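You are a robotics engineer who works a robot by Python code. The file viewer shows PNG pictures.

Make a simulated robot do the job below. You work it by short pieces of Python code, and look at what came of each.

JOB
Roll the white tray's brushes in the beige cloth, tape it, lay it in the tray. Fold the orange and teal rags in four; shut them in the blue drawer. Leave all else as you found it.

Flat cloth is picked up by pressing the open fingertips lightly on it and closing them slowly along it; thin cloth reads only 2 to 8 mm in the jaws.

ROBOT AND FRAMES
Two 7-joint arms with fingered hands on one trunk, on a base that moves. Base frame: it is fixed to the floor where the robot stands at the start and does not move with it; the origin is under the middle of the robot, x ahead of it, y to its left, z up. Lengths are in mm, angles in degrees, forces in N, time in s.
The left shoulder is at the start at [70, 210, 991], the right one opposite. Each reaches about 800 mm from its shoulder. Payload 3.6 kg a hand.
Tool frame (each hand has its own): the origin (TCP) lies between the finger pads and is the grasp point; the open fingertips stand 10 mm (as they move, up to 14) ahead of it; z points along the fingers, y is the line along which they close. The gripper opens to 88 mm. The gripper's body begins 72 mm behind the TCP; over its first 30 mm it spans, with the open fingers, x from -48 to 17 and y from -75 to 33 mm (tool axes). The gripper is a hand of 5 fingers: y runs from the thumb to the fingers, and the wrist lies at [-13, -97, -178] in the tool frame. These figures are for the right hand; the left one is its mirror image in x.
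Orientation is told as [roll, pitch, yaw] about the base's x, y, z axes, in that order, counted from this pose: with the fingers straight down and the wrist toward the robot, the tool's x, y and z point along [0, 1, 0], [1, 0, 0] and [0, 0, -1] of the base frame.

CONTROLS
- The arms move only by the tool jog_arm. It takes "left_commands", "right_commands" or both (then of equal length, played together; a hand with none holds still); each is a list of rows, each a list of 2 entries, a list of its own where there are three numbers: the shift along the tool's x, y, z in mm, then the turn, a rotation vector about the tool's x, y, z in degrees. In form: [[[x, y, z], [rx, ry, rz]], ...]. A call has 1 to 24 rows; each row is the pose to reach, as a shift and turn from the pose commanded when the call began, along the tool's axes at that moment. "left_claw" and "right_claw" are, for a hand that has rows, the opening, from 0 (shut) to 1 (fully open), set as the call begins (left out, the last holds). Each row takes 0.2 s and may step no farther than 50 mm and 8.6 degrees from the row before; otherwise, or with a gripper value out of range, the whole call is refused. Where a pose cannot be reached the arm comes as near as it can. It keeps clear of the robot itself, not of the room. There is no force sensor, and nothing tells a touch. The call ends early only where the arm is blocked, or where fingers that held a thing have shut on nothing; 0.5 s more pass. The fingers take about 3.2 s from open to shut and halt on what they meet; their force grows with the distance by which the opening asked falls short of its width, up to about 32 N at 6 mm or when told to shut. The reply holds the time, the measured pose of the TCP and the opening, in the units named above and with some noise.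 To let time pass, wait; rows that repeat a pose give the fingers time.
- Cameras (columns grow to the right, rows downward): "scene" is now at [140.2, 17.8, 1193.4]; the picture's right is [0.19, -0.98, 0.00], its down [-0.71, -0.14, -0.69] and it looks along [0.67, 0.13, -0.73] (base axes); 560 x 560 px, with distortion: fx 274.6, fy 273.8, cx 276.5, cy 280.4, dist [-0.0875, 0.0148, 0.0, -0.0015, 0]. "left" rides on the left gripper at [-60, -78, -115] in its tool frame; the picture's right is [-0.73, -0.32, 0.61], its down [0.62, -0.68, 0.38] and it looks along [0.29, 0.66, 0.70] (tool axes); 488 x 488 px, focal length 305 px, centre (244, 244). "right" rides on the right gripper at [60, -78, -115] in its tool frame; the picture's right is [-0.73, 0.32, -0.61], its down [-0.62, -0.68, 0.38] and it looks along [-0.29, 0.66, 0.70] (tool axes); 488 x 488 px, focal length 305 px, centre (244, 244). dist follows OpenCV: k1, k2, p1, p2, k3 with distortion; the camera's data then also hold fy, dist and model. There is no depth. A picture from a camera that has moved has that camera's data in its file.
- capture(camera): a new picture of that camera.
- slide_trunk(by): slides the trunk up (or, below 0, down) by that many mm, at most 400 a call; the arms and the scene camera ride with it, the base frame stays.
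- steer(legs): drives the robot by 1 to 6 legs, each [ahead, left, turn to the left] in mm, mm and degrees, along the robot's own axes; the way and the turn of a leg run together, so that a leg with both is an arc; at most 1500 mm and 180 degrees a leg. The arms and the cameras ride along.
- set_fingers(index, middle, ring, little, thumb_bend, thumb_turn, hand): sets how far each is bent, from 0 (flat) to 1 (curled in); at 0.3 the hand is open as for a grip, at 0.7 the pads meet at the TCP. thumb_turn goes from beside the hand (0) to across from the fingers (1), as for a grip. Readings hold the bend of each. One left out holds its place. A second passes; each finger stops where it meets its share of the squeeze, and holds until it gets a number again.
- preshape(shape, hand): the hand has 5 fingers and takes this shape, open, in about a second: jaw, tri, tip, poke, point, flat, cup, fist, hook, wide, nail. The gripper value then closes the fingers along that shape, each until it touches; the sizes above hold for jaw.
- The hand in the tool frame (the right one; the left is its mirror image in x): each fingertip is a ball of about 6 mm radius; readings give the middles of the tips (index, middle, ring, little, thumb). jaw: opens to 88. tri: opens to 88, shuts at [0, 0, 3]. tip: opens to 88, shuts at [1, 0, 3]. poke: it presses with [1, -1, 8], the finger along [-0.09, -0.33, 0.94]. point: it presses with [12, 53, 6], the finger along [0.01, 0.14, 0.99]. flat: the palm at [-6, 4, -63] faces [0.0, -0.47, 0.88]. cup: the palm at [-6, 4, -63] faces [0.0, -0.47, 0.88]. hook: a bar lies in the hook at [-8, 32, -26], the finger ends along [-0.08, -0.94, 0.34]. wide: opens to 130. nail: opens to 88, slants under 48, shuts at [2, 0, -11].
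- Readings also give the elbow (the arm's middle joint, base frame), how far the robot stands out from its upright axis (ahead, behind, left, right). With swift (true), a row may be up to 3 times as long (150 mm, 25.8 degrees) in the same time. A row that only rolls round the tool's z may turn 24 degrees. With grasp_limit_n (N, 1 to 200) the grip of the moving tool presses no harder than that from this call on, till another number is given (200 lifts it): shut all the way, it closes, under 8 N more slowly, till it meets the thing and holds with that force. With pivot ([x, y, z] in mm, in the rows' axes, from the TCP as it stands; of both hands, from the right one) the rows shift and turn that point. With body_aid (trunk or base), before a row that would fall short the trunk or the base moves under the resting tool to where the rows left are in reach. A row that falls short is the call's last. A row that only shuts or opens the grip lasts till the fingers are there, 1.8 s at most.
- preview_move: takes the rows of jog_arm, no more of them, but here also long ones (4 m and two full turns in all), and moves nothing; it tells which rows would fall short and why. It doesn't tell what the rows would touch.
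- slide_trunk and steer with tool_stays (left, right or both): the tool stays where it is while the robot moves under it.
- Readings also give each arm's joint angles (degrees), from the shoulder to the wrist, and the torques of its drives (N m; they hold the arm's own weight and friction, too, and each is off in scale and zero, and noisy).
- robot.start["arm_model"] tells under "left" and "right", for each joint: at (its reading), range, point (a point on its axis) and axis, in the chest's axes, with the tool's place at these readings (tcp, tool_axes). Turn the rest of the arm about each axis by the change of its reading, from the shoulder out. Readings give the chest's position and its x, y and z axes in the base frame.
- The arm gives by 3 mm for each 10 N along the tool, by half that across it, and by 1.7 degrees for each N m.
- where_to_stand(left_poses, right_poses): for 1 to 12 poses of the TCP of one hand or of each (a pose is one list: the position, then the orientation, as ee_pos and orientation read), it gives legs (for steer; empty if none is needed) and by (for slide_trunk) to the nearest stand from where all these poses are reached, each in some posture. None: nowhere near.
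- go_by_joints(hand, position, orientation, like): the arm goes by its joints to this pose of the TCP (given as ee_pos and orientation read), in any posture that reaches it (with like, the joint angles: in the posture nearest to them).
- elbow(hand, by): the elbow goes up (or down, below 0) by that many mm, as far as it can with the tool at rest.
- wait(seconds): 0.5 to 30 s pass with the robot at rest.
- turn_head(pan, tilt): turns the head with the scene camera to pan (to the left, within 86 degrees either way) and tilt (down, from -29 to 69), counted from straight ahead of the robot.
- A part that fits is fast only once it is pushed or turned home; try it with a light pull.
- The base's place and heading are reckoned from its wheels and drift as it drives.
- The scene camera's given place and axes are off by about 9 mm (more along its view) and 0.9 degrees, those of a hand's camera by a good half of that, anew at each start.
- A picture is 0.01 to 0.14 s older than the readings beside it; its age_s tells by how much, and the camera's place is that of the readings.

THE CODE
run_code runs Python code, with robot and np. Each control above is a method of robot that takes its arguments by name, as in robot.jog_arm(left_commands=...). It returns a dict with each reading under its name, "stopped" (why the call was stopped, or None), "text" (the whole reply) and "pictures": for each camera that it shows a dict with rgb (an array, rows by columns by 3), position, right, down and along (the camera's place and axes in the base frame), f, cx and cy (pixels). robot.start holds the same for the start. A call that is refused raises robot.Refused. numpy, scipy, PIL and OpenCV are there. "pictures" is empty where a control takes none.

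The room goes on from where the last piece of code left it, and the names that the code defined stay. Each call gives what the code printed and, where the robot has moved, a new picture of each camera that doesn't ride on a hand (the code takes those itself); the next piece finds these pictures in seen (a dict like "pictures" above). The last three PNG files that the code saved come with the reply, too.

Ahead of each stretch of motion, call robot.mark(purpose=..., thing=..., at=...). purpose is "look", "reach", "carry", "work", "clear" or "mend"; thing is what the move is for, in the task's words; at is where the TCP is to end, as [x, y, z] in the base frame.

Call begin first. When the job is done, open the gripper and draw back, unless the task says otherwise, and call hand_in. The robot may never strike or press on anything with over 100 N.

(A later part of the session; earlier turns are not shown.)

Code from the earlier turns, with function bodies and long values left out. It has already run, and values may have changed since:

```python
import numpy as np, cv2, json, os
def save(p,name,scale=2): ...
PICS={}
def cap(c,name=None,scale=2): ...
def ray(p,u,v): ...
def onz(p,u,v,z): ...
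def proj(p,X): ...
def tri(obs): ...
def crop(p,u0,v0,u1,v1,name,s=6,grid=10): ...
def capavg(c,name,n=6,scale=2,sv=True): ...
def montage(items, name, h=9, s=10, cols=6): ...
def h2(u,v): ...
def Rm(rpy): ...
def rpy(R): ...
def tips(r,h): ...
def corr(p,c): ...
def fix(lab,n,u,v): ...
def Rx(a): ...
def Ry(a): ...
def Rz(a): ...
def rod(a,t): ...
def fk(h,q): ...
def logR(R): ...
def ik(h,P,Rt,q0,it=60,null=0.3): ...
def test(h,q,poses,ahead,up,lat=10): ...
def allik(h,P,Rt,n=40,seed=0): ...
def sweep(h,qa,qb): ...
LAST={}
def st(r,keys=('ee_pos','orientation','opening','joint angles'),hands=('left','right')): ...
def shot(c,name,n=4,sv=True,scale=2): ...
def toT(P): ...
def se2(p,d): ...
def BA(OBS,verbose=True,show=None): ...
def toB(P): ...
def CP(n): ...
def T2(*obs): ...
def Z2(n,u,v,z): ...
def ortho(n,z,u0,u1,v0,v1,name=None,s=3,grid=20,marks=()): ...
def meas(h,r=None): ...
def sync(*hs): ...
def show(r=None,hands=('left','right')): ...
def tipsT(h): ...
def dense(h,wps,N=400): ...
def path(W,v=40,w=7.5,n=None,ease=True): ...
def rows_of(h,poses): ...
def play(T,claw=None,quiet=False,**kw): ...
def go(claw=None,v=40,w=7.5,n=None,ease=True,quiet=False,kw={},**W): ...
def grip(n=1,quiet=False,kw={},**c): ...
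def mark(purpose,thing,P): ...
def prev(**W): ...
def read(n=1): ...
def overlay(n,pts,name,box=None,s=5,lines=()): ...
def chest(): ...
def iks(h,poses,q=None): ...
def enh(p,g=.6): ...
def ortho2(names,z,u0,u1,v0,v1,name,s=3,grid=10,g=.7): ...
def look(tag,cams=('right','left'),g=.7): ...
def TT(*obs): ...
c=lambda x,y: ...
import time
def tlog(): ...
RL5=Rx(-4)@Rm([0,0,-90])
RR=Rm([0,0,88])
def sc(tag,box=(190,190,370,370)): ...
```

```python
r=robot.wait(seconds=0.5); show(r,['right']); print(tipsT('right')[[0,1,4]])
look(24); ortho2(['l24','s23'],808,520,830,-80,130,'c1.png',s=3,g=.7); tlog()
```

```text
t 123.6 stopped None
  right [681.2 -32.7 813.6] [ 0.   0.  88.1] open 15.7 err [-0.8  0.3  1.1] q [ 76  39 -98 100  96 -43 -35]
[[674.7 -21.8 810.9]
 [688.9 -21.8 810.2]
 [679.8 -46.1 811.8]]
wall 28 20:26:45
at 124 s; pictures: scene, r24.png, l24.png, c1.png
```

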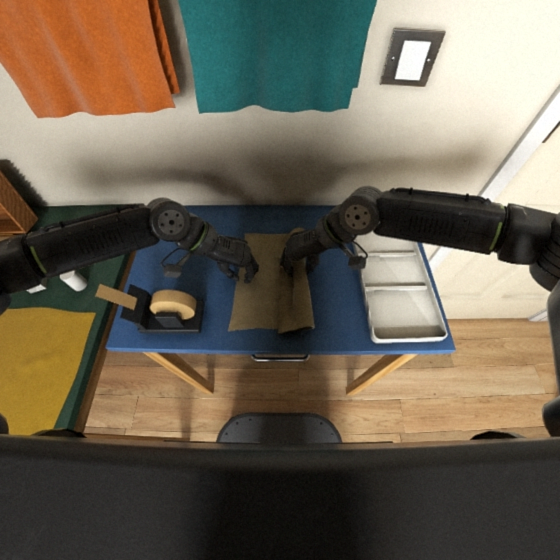

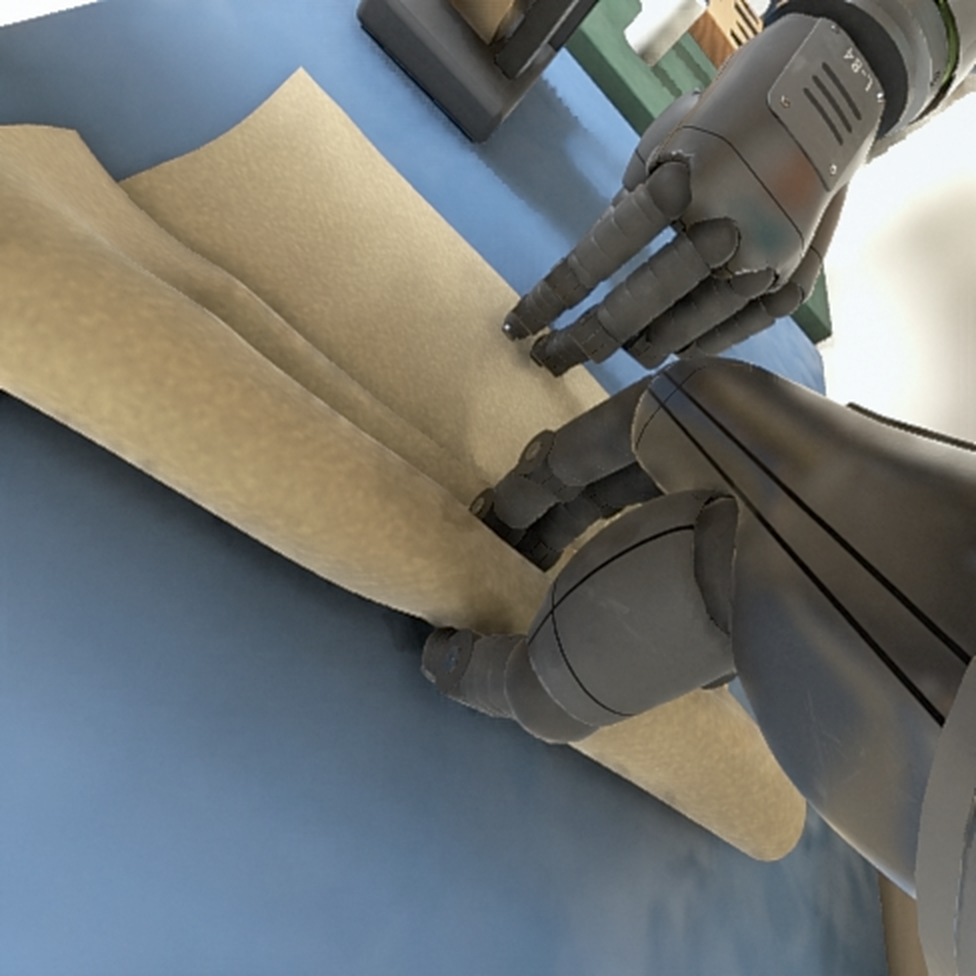

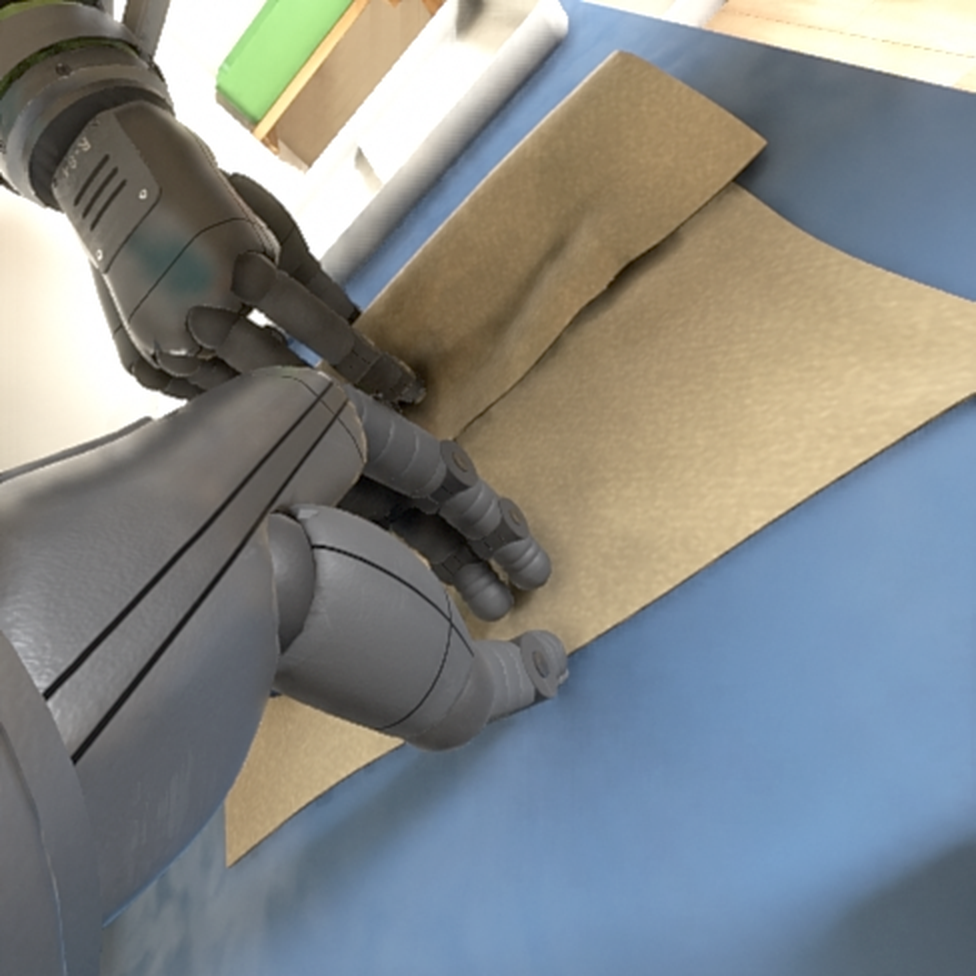

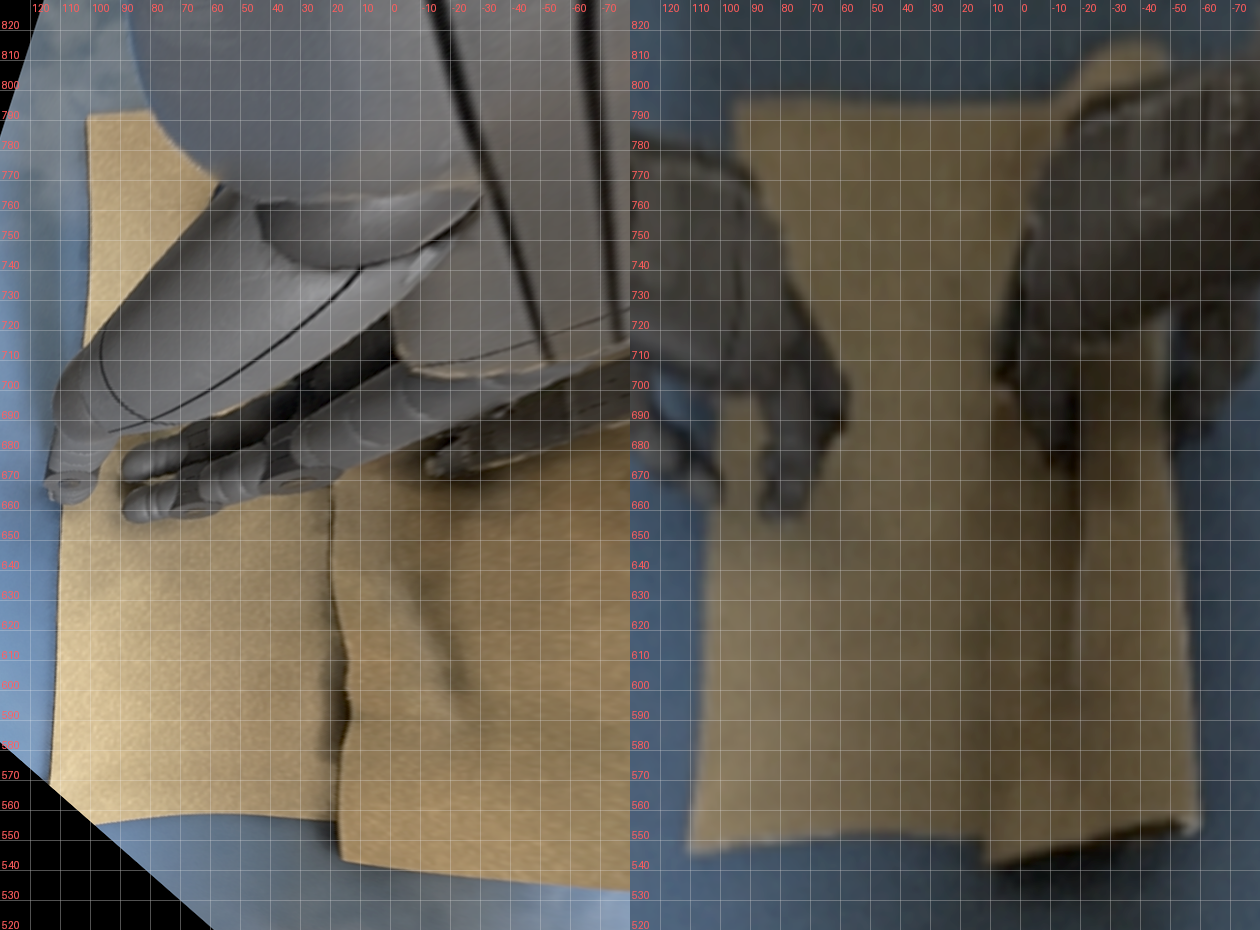

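```python
mark('clear','beige cloth',[625,150,935])
r=go(left=[([667,96,835],RL5),([650,125,890],RL5),([625,150,935],Rm([0,0,-90]))],v=25,claw={'left':30})
def tipTo(h,which,target,R,opening=None):
    "TCP such that the thumb (-1) or finger (+1) tip centre lies at target"
    half=(opening+12)/2
    return np.array(target,float)-R@np.array([0,which*half,3.])
mark('work','beige cloth',[682,-14,822])
W=[]
for a,v,z in ((-12,-19,812),(-24,-14,813.5),(-36,-8,813.5)):
    R=Rx(a)@RR; W.append((tipTo('right',1,[682,v,z],R,12.3),R))
r=go(right=W,v=6,w=5); print(tipsT('right')[[0,1,4]])
look(25); sc(25); tlog()
```

```text
t 125.6 stopped None
  left [625.2 150.1 935. ] [  0.   -0.1 -89.8] open 27.7 err [0.2 0.1 0. ] q [ 78  62 -82 121 106 -60 -37]
t 128.4 stopped None
  right [681.4 -15.6 823.1] [-1.3 35.9 87.6] open 15.5 err [-0.2  0.5  0. ] q [  88   15 -109   91   87  -69  -11]
[[674.8  -8.8 814.2]
 [689.1  -8.7 813.9]
 [680.  -27.5 829.5]]
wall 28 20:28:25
at 128 s; pictures: scene, r25.png, l25.png, c1.png
```

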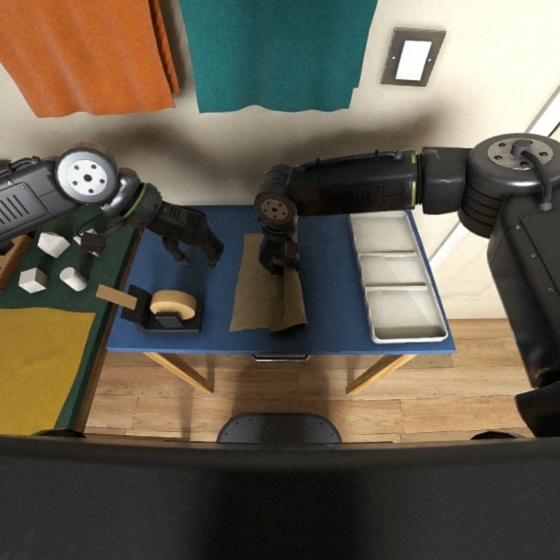

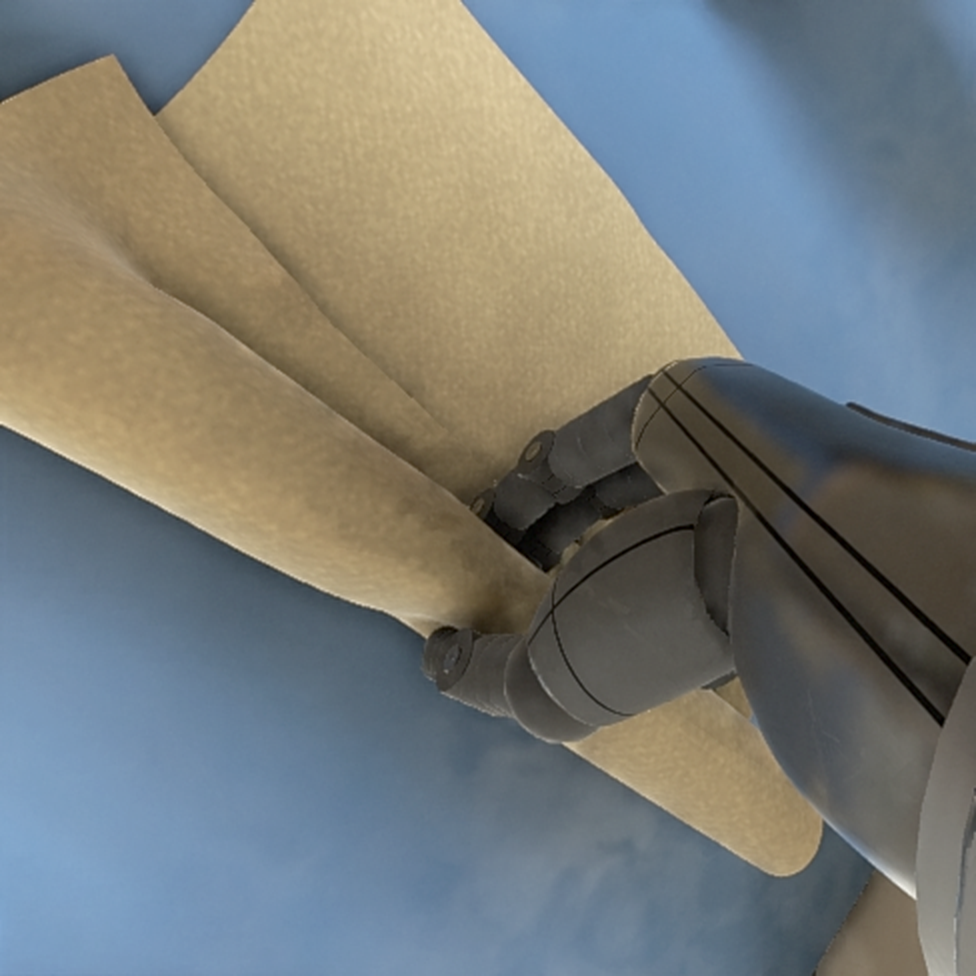

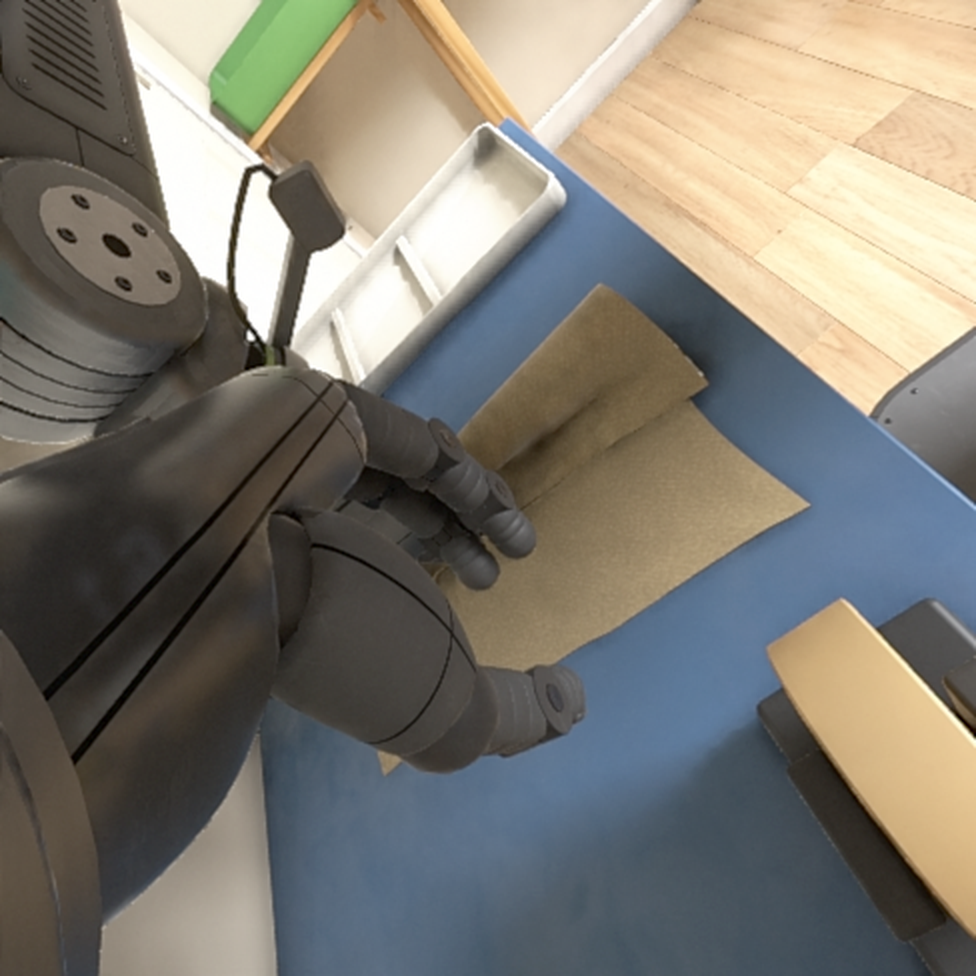

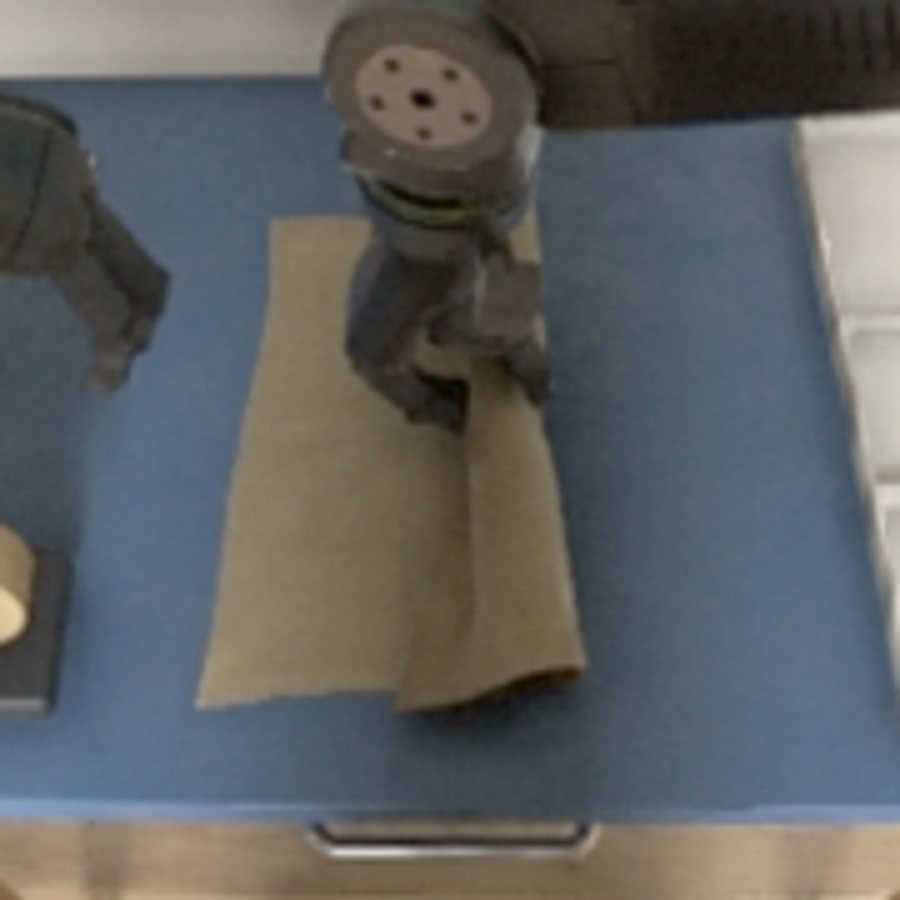

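```python
def pose2(thumb,D,zf,u=682,base=None):
    "pose with thumb centre at (v,z)=thumb, tip distance D, finger centre at height zf"
    a=np.degrees(np.arcsin((zf-thumb[1])/D)); R=Rx(a)@(RR if base is None else base)
    return tipTo('right',-1,[u,thumb[0],thumb[1]],R,D-12),R
Ds=[27,32,37.5,43,48.5,54,59.5,64,66]
T=[pose2((-27.5+15*(i+1)/9,829.5+4.5*(i+1)/9),D,813.5) for i,D in enumerate(Ds)]
r=play({'right':T},claw={'right':54},grasp_limit_n=200); print(tipsT('right')[[0,1,4]])
look(26); sc(26); tlog()
```

```text
t 130.6 stopped None
  right [682.4  19.8 826.5] [-0.5 18.4 88. ] open 55.4 err [-0.7  0.1 -0.1] q [  84   21 -102   94   87  -58  -15]
[[677.   50.2 813.8]
 [690.6  49.6 813.1]
 [680.8 -13.3 834.4]]
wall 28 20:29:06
at 131 s; pictures: scene, r26.png, l26.png, c1.png
```

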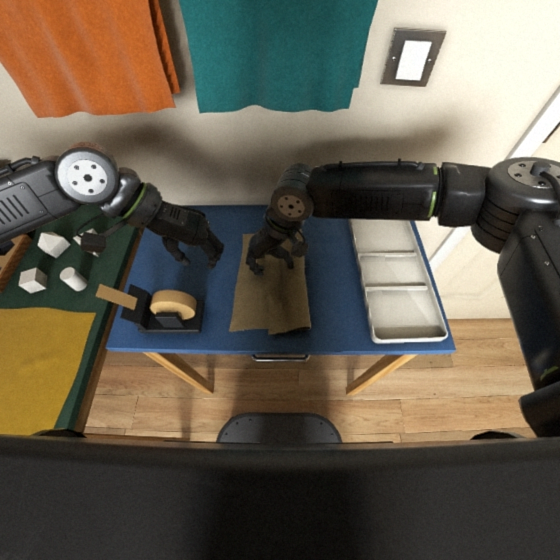

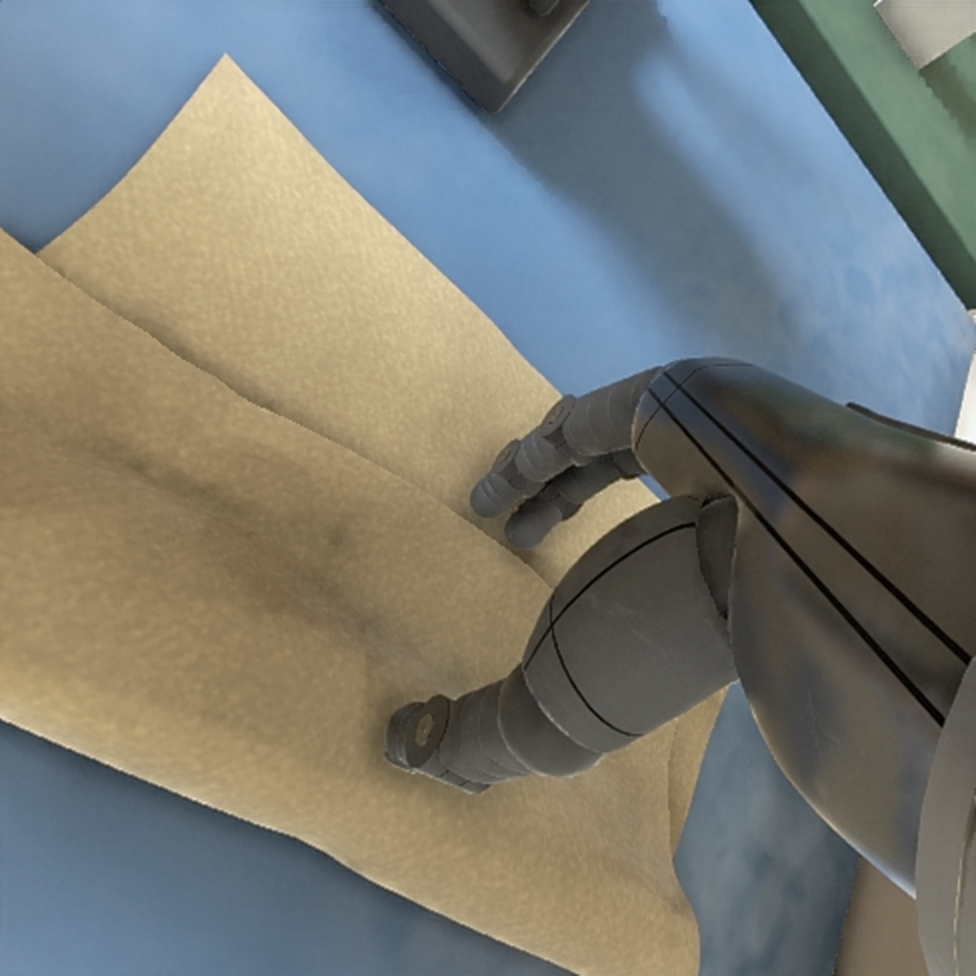

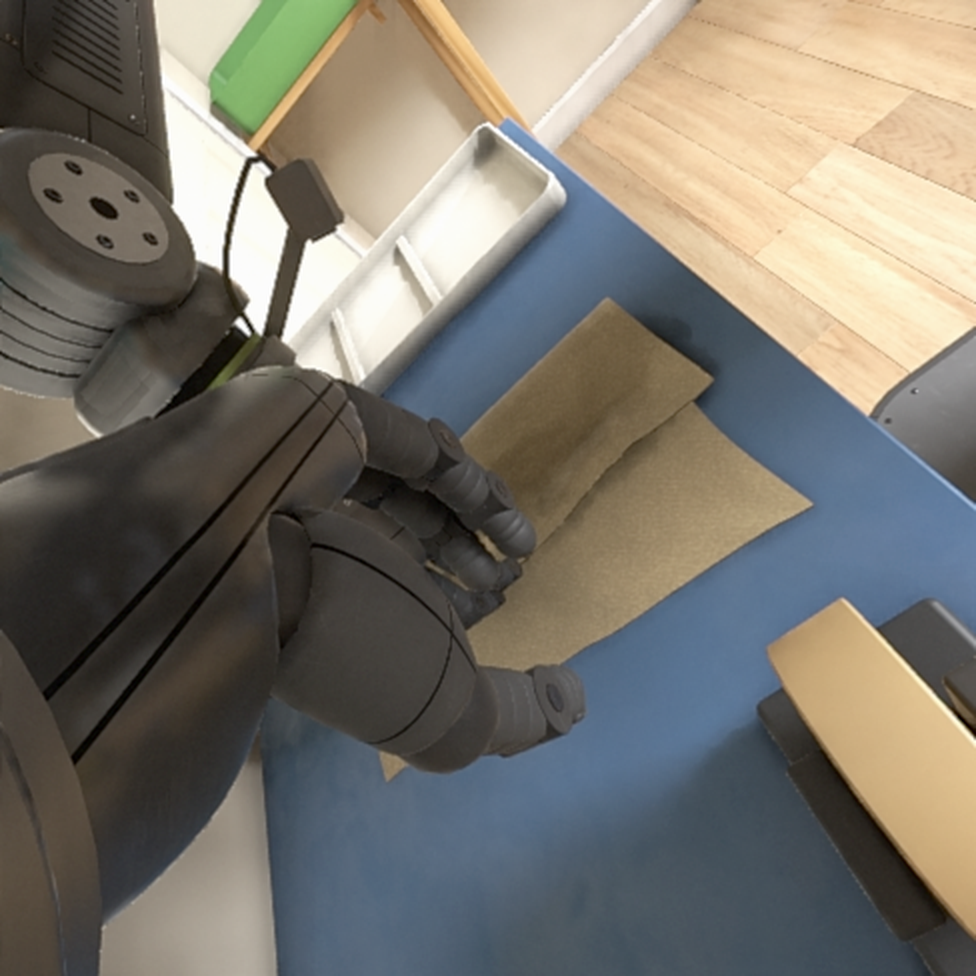

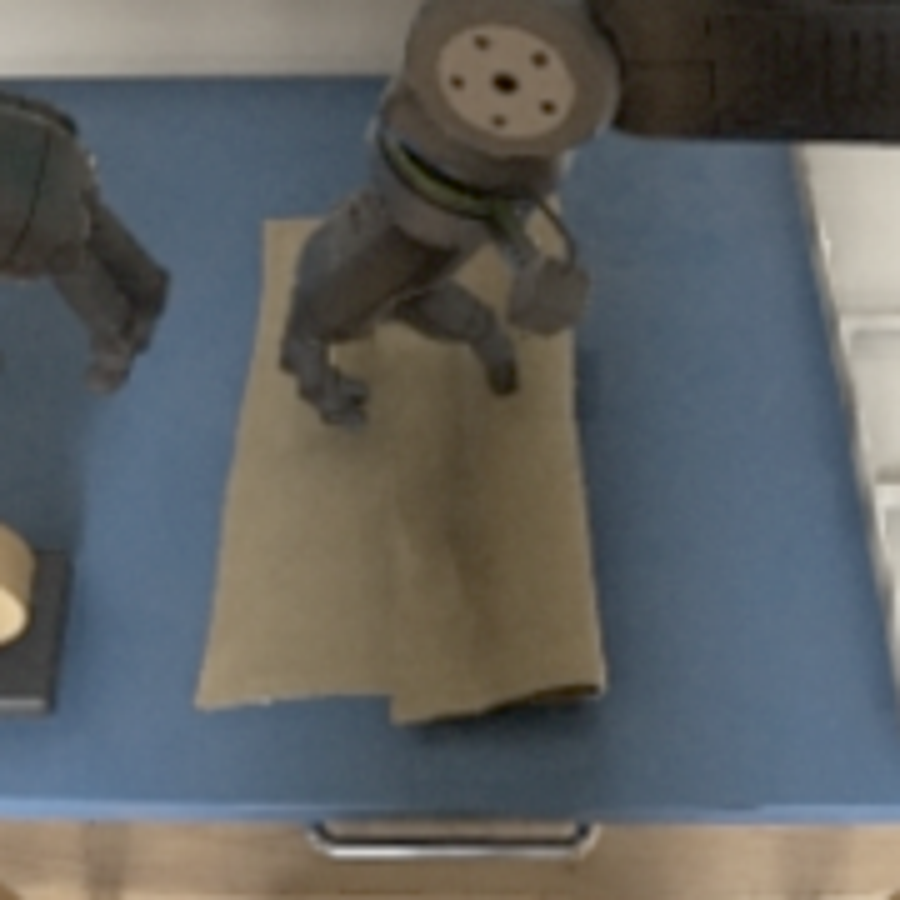

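```python
tlog(); show()
ortho2(['s26','r26'],812,520,830,-80,130,'c1.png',s=3,g=.8); ortho2(['l26'],806,520,830,-80,130,'c2.png',s=3,g=.8)
```

```text
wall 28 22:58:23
  left [625.4 150.4 934.7] [ -0.1  -0.1 -89.9] open 27.7 err [ 0.4  0.4 -0.3] q [ 78  62 -82 121 106 -60 -37]
  right [682.4  19.8 826.5] [-0.5 18.4 88. ] open 55.4 err [-0.7  0.1 -0.1] q [  84   21 -102   94   87  -58  -15]
at 131 s; pictures: c1.png, c2.png
```

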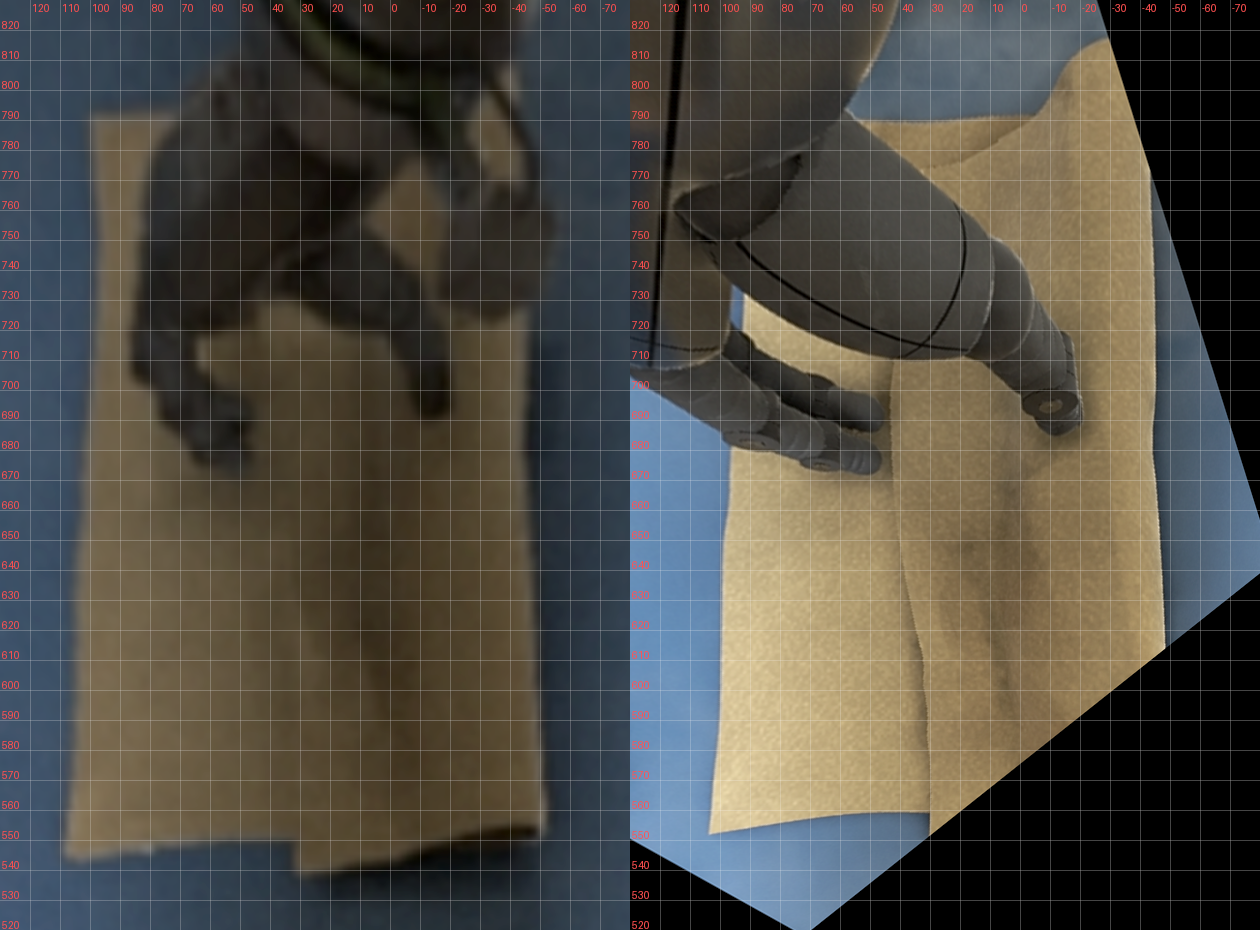

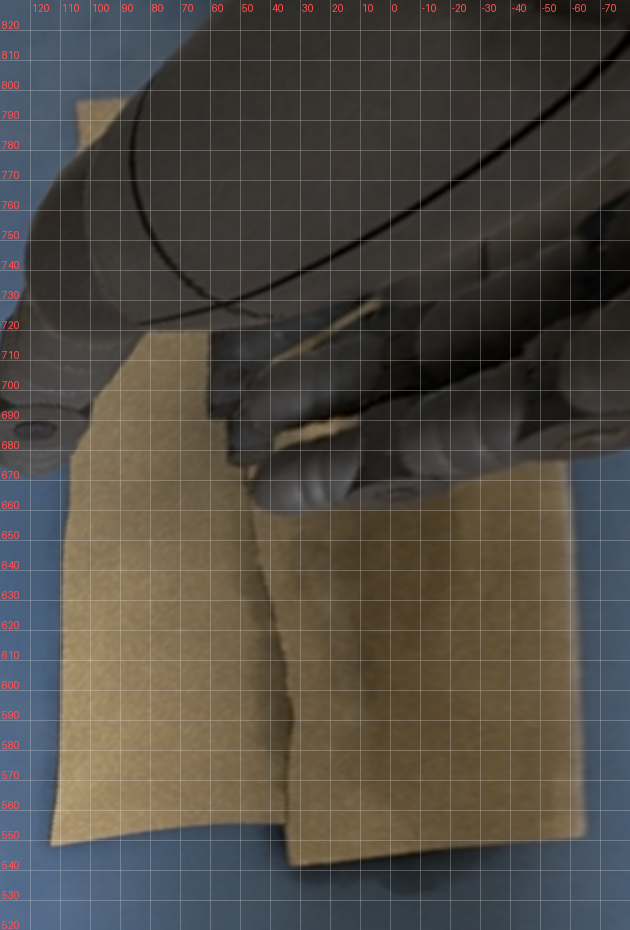

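```python
mark('reach','beige cloth',[672,-60,835])
r=go(right=[([680,10,850],Rx(-10)@RR),([674,-45,885],Rx(10)@RR)],v=25)
r=robot.preshape(shape='flat',hand='right'); show(r,['right']); print(r['right_fingertips'],r['right_bend']); print(tipsT('right'))
look(27); sc(27,(190,150,450,370)); tlog()
```

```text
t 132.3 stopped None
  right [674.  -45.4 885.3] [  0.5 -10.1  87.9] open 55.4 err [ 0.  -0.4  0.3] q [ 75  48 -89 108 107 -44 -42]
t 133.2 stopped None
  right [673.8 -45.7 885.1] [  0.5 -10.   87.9] open 80.6 err [-0.2 -0.7  0.1] q [ 75  48 -89 108 107 -44 -41]
[[8.6, 75.8, -15.5], [-9.3, 86.2, -12.5], [-27.0, 74.1, -12.0], [-48.8, 56.5, -23.2], [38.8, 44.1, -37.8]] [0.05, 0.03, 0.09, 0.14, 0.71, 0.25]
[[667.9  26.5 913.6]
 [686.2  36.7 912.3]
 [703.4  24.2 909.6]
 [724.6   4.2 917.3]
 [636.7  -7.5 930.3]]
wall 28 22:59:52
at 133 s; pictures: scene, r27.png, l27.png, c1.png
```

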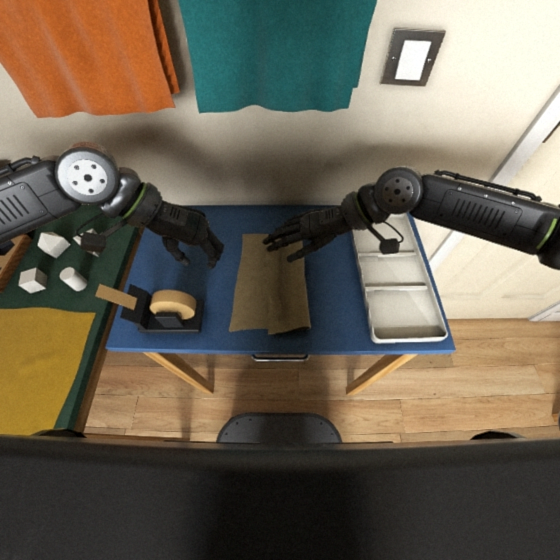

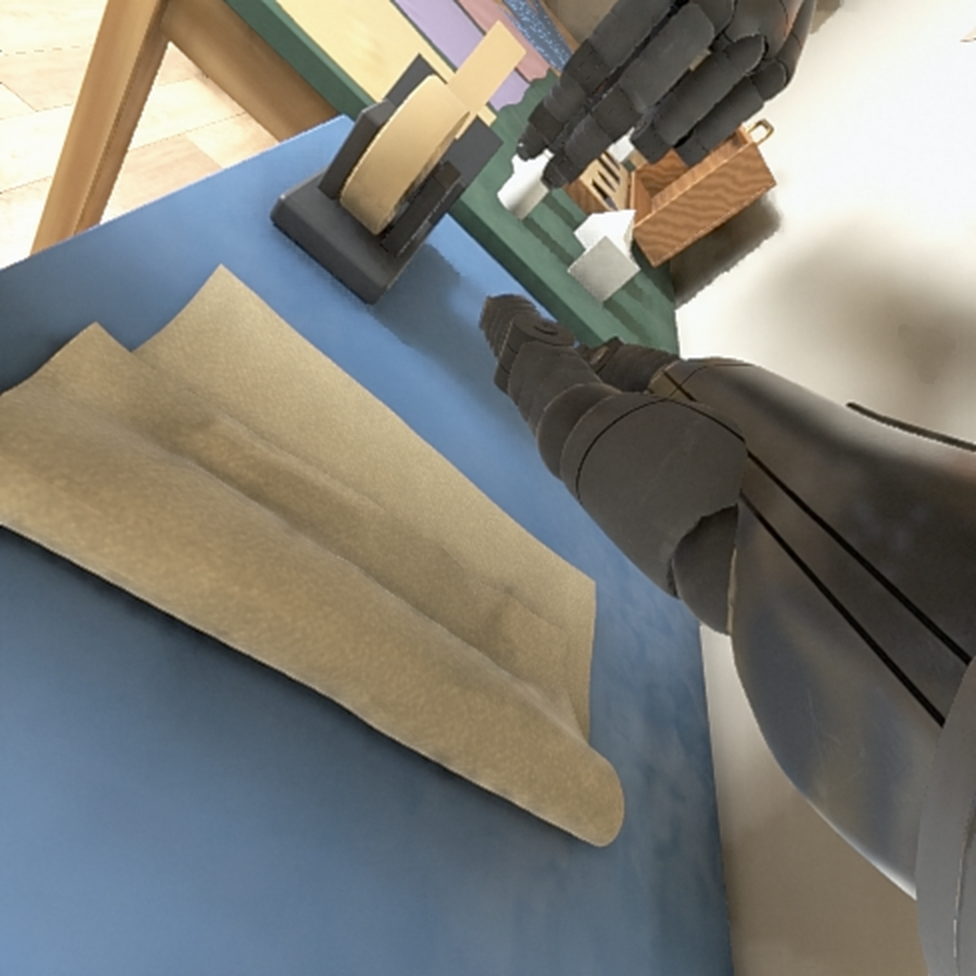

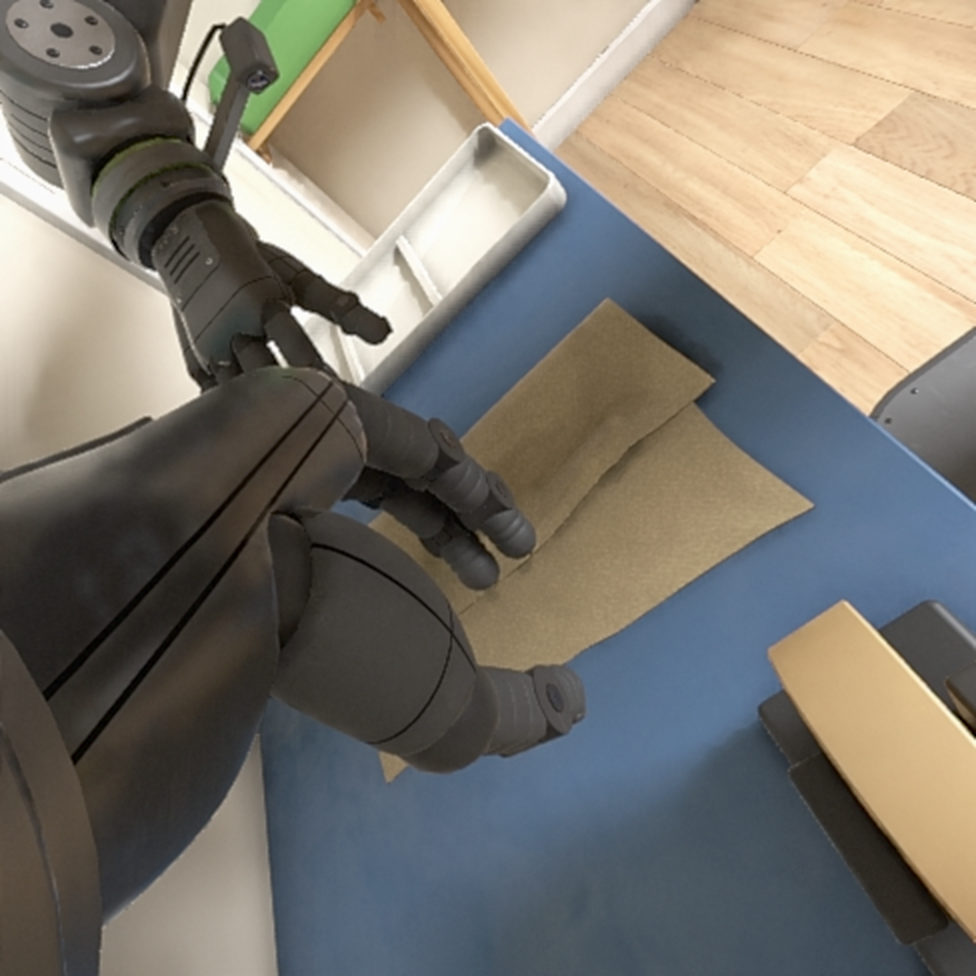

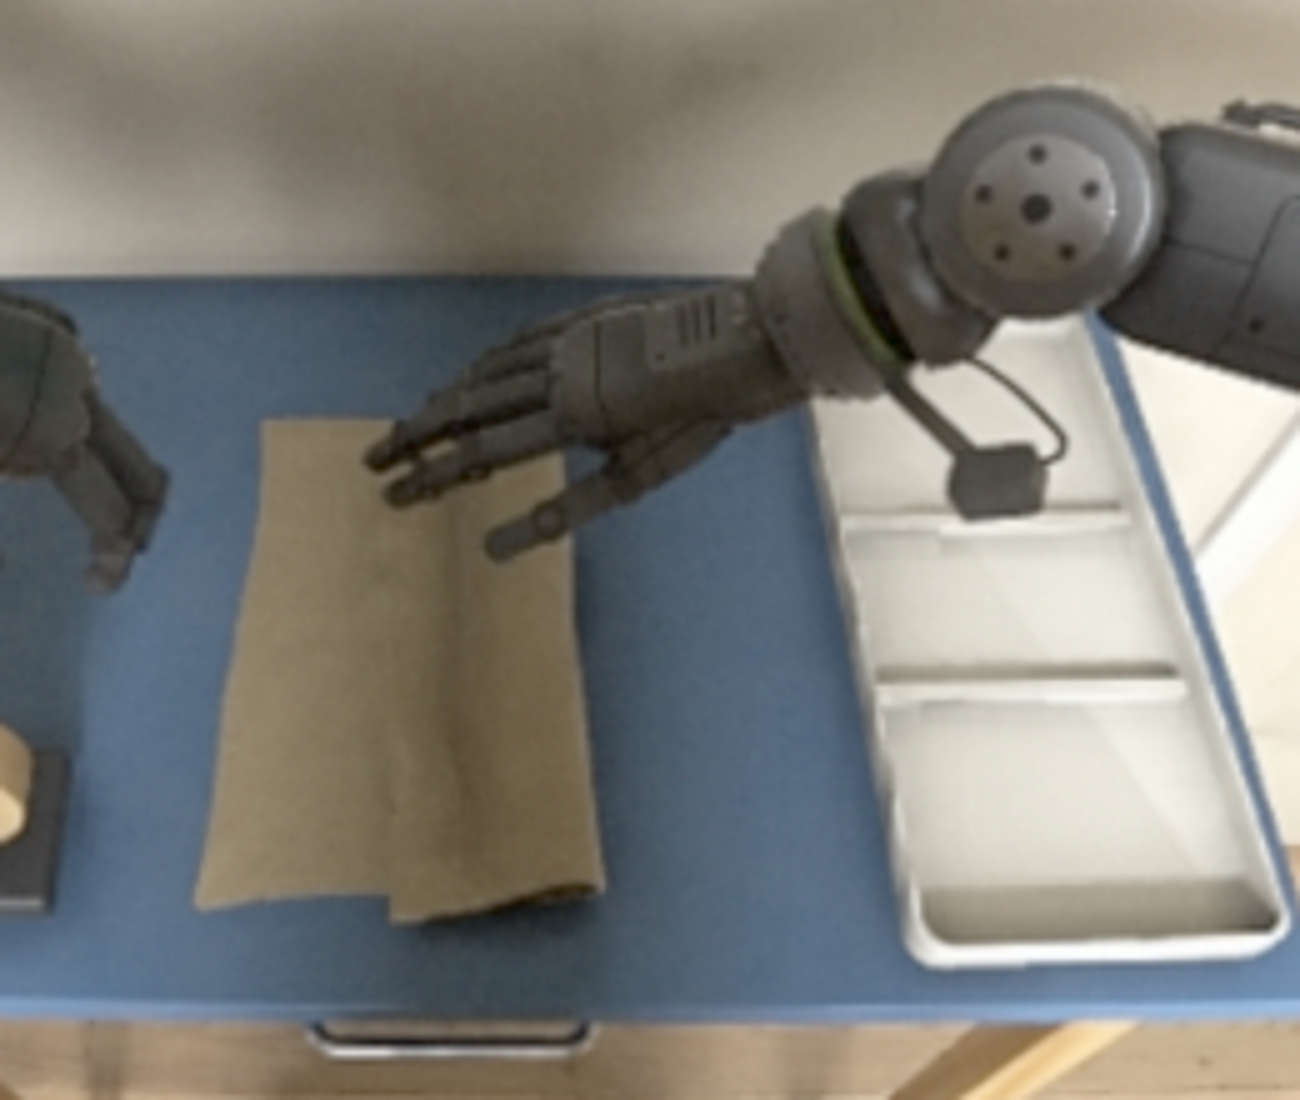

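```python
r=robot.set_fingers(index=0,middle=0,ring=0,little=0,hand='right'); show(r,['right']); print(r['right_fingertips'],r['right_bend'])
RF=Rx(23)@Rm([0,0,89])
ft=np.array(r['right_fingertips'])@RF.T; print(ft)
iks('right',[([678,-48,772],RF),([678,-112,780],RF)])
```

```text
t 134.2 stopped None
  right [673.8 -45.7 885. ] [  0.5 -10.   87.9] open 31.0 err [-0.2 -0.7  0. ] q [ 75  48 -89 108 107 -44 -41]
[[10.1, 80.5, -21.7], [-8.8, 88.7, -16.6], [-26.2, 82.1, -20.5], [-45.6, 61.9, -28.9], [34.8, 47.9, -40.2]] [0.0, 0.0, 0.0, 0.01, 0.32, 0.0]
[[ -8.7  65.8  51.5]
 [ 10.3  75.   49.9]
 [ 27.6  67.1  50.8]
 [ 46.7  44.9  50.5]
 [-34.   28.9  56. ]]
   right [678 -48 772] q [ 34.  39. -54.  90. 105. -53. -71.] err 0.0 0.0 elbow [ 452. -374.  939.] wrist [ 689. -207.  898.]
   right [ 678 -112  780] q [ 32.  45. -49.  90. 112. -59. -78.] err 0.0 0.0 elbow [ 433. -404.  954.] wrist [ 689. -271.  906.]
at 134 s; pictures: scene
```

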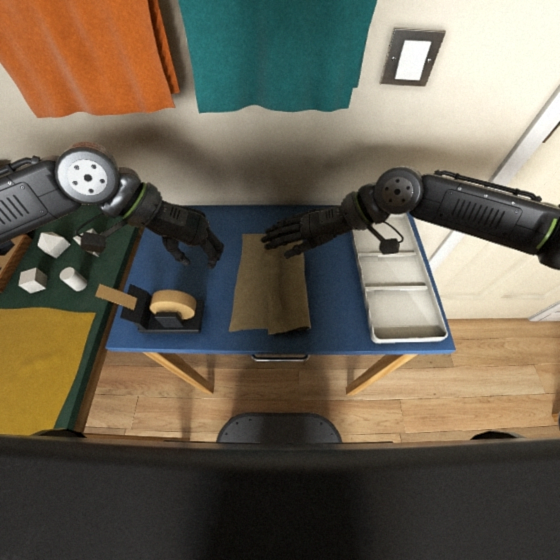

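```python
r=go(right=[([678,-50,830],Rx(20)@Rm([0,0,89])),([678,-52,790],RF),([678,-52,776],RF)],v=16)
print(r['right_joint torques'],r['right_bend'])
look(28); sc(28,(190,150,450,370)); tlog()
```

```text
t 136.4 stopped None
  right [677.7 -52.5 776. ] [  0.5 -22.9  88.9] open 31.0 err [-0.3 -0.5  0. ] q [ 52  45 -80  92 125 -40 -79]
[10.93, 2.38, 5.82, 1.07, 0.2, 0.17, 0.13] [0.0, 0.0, 0.0, 0.01, 0.32, 0.0]
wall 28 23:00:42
at 136 s; pictures: scene, r28.png, l28.png, c1.png
```

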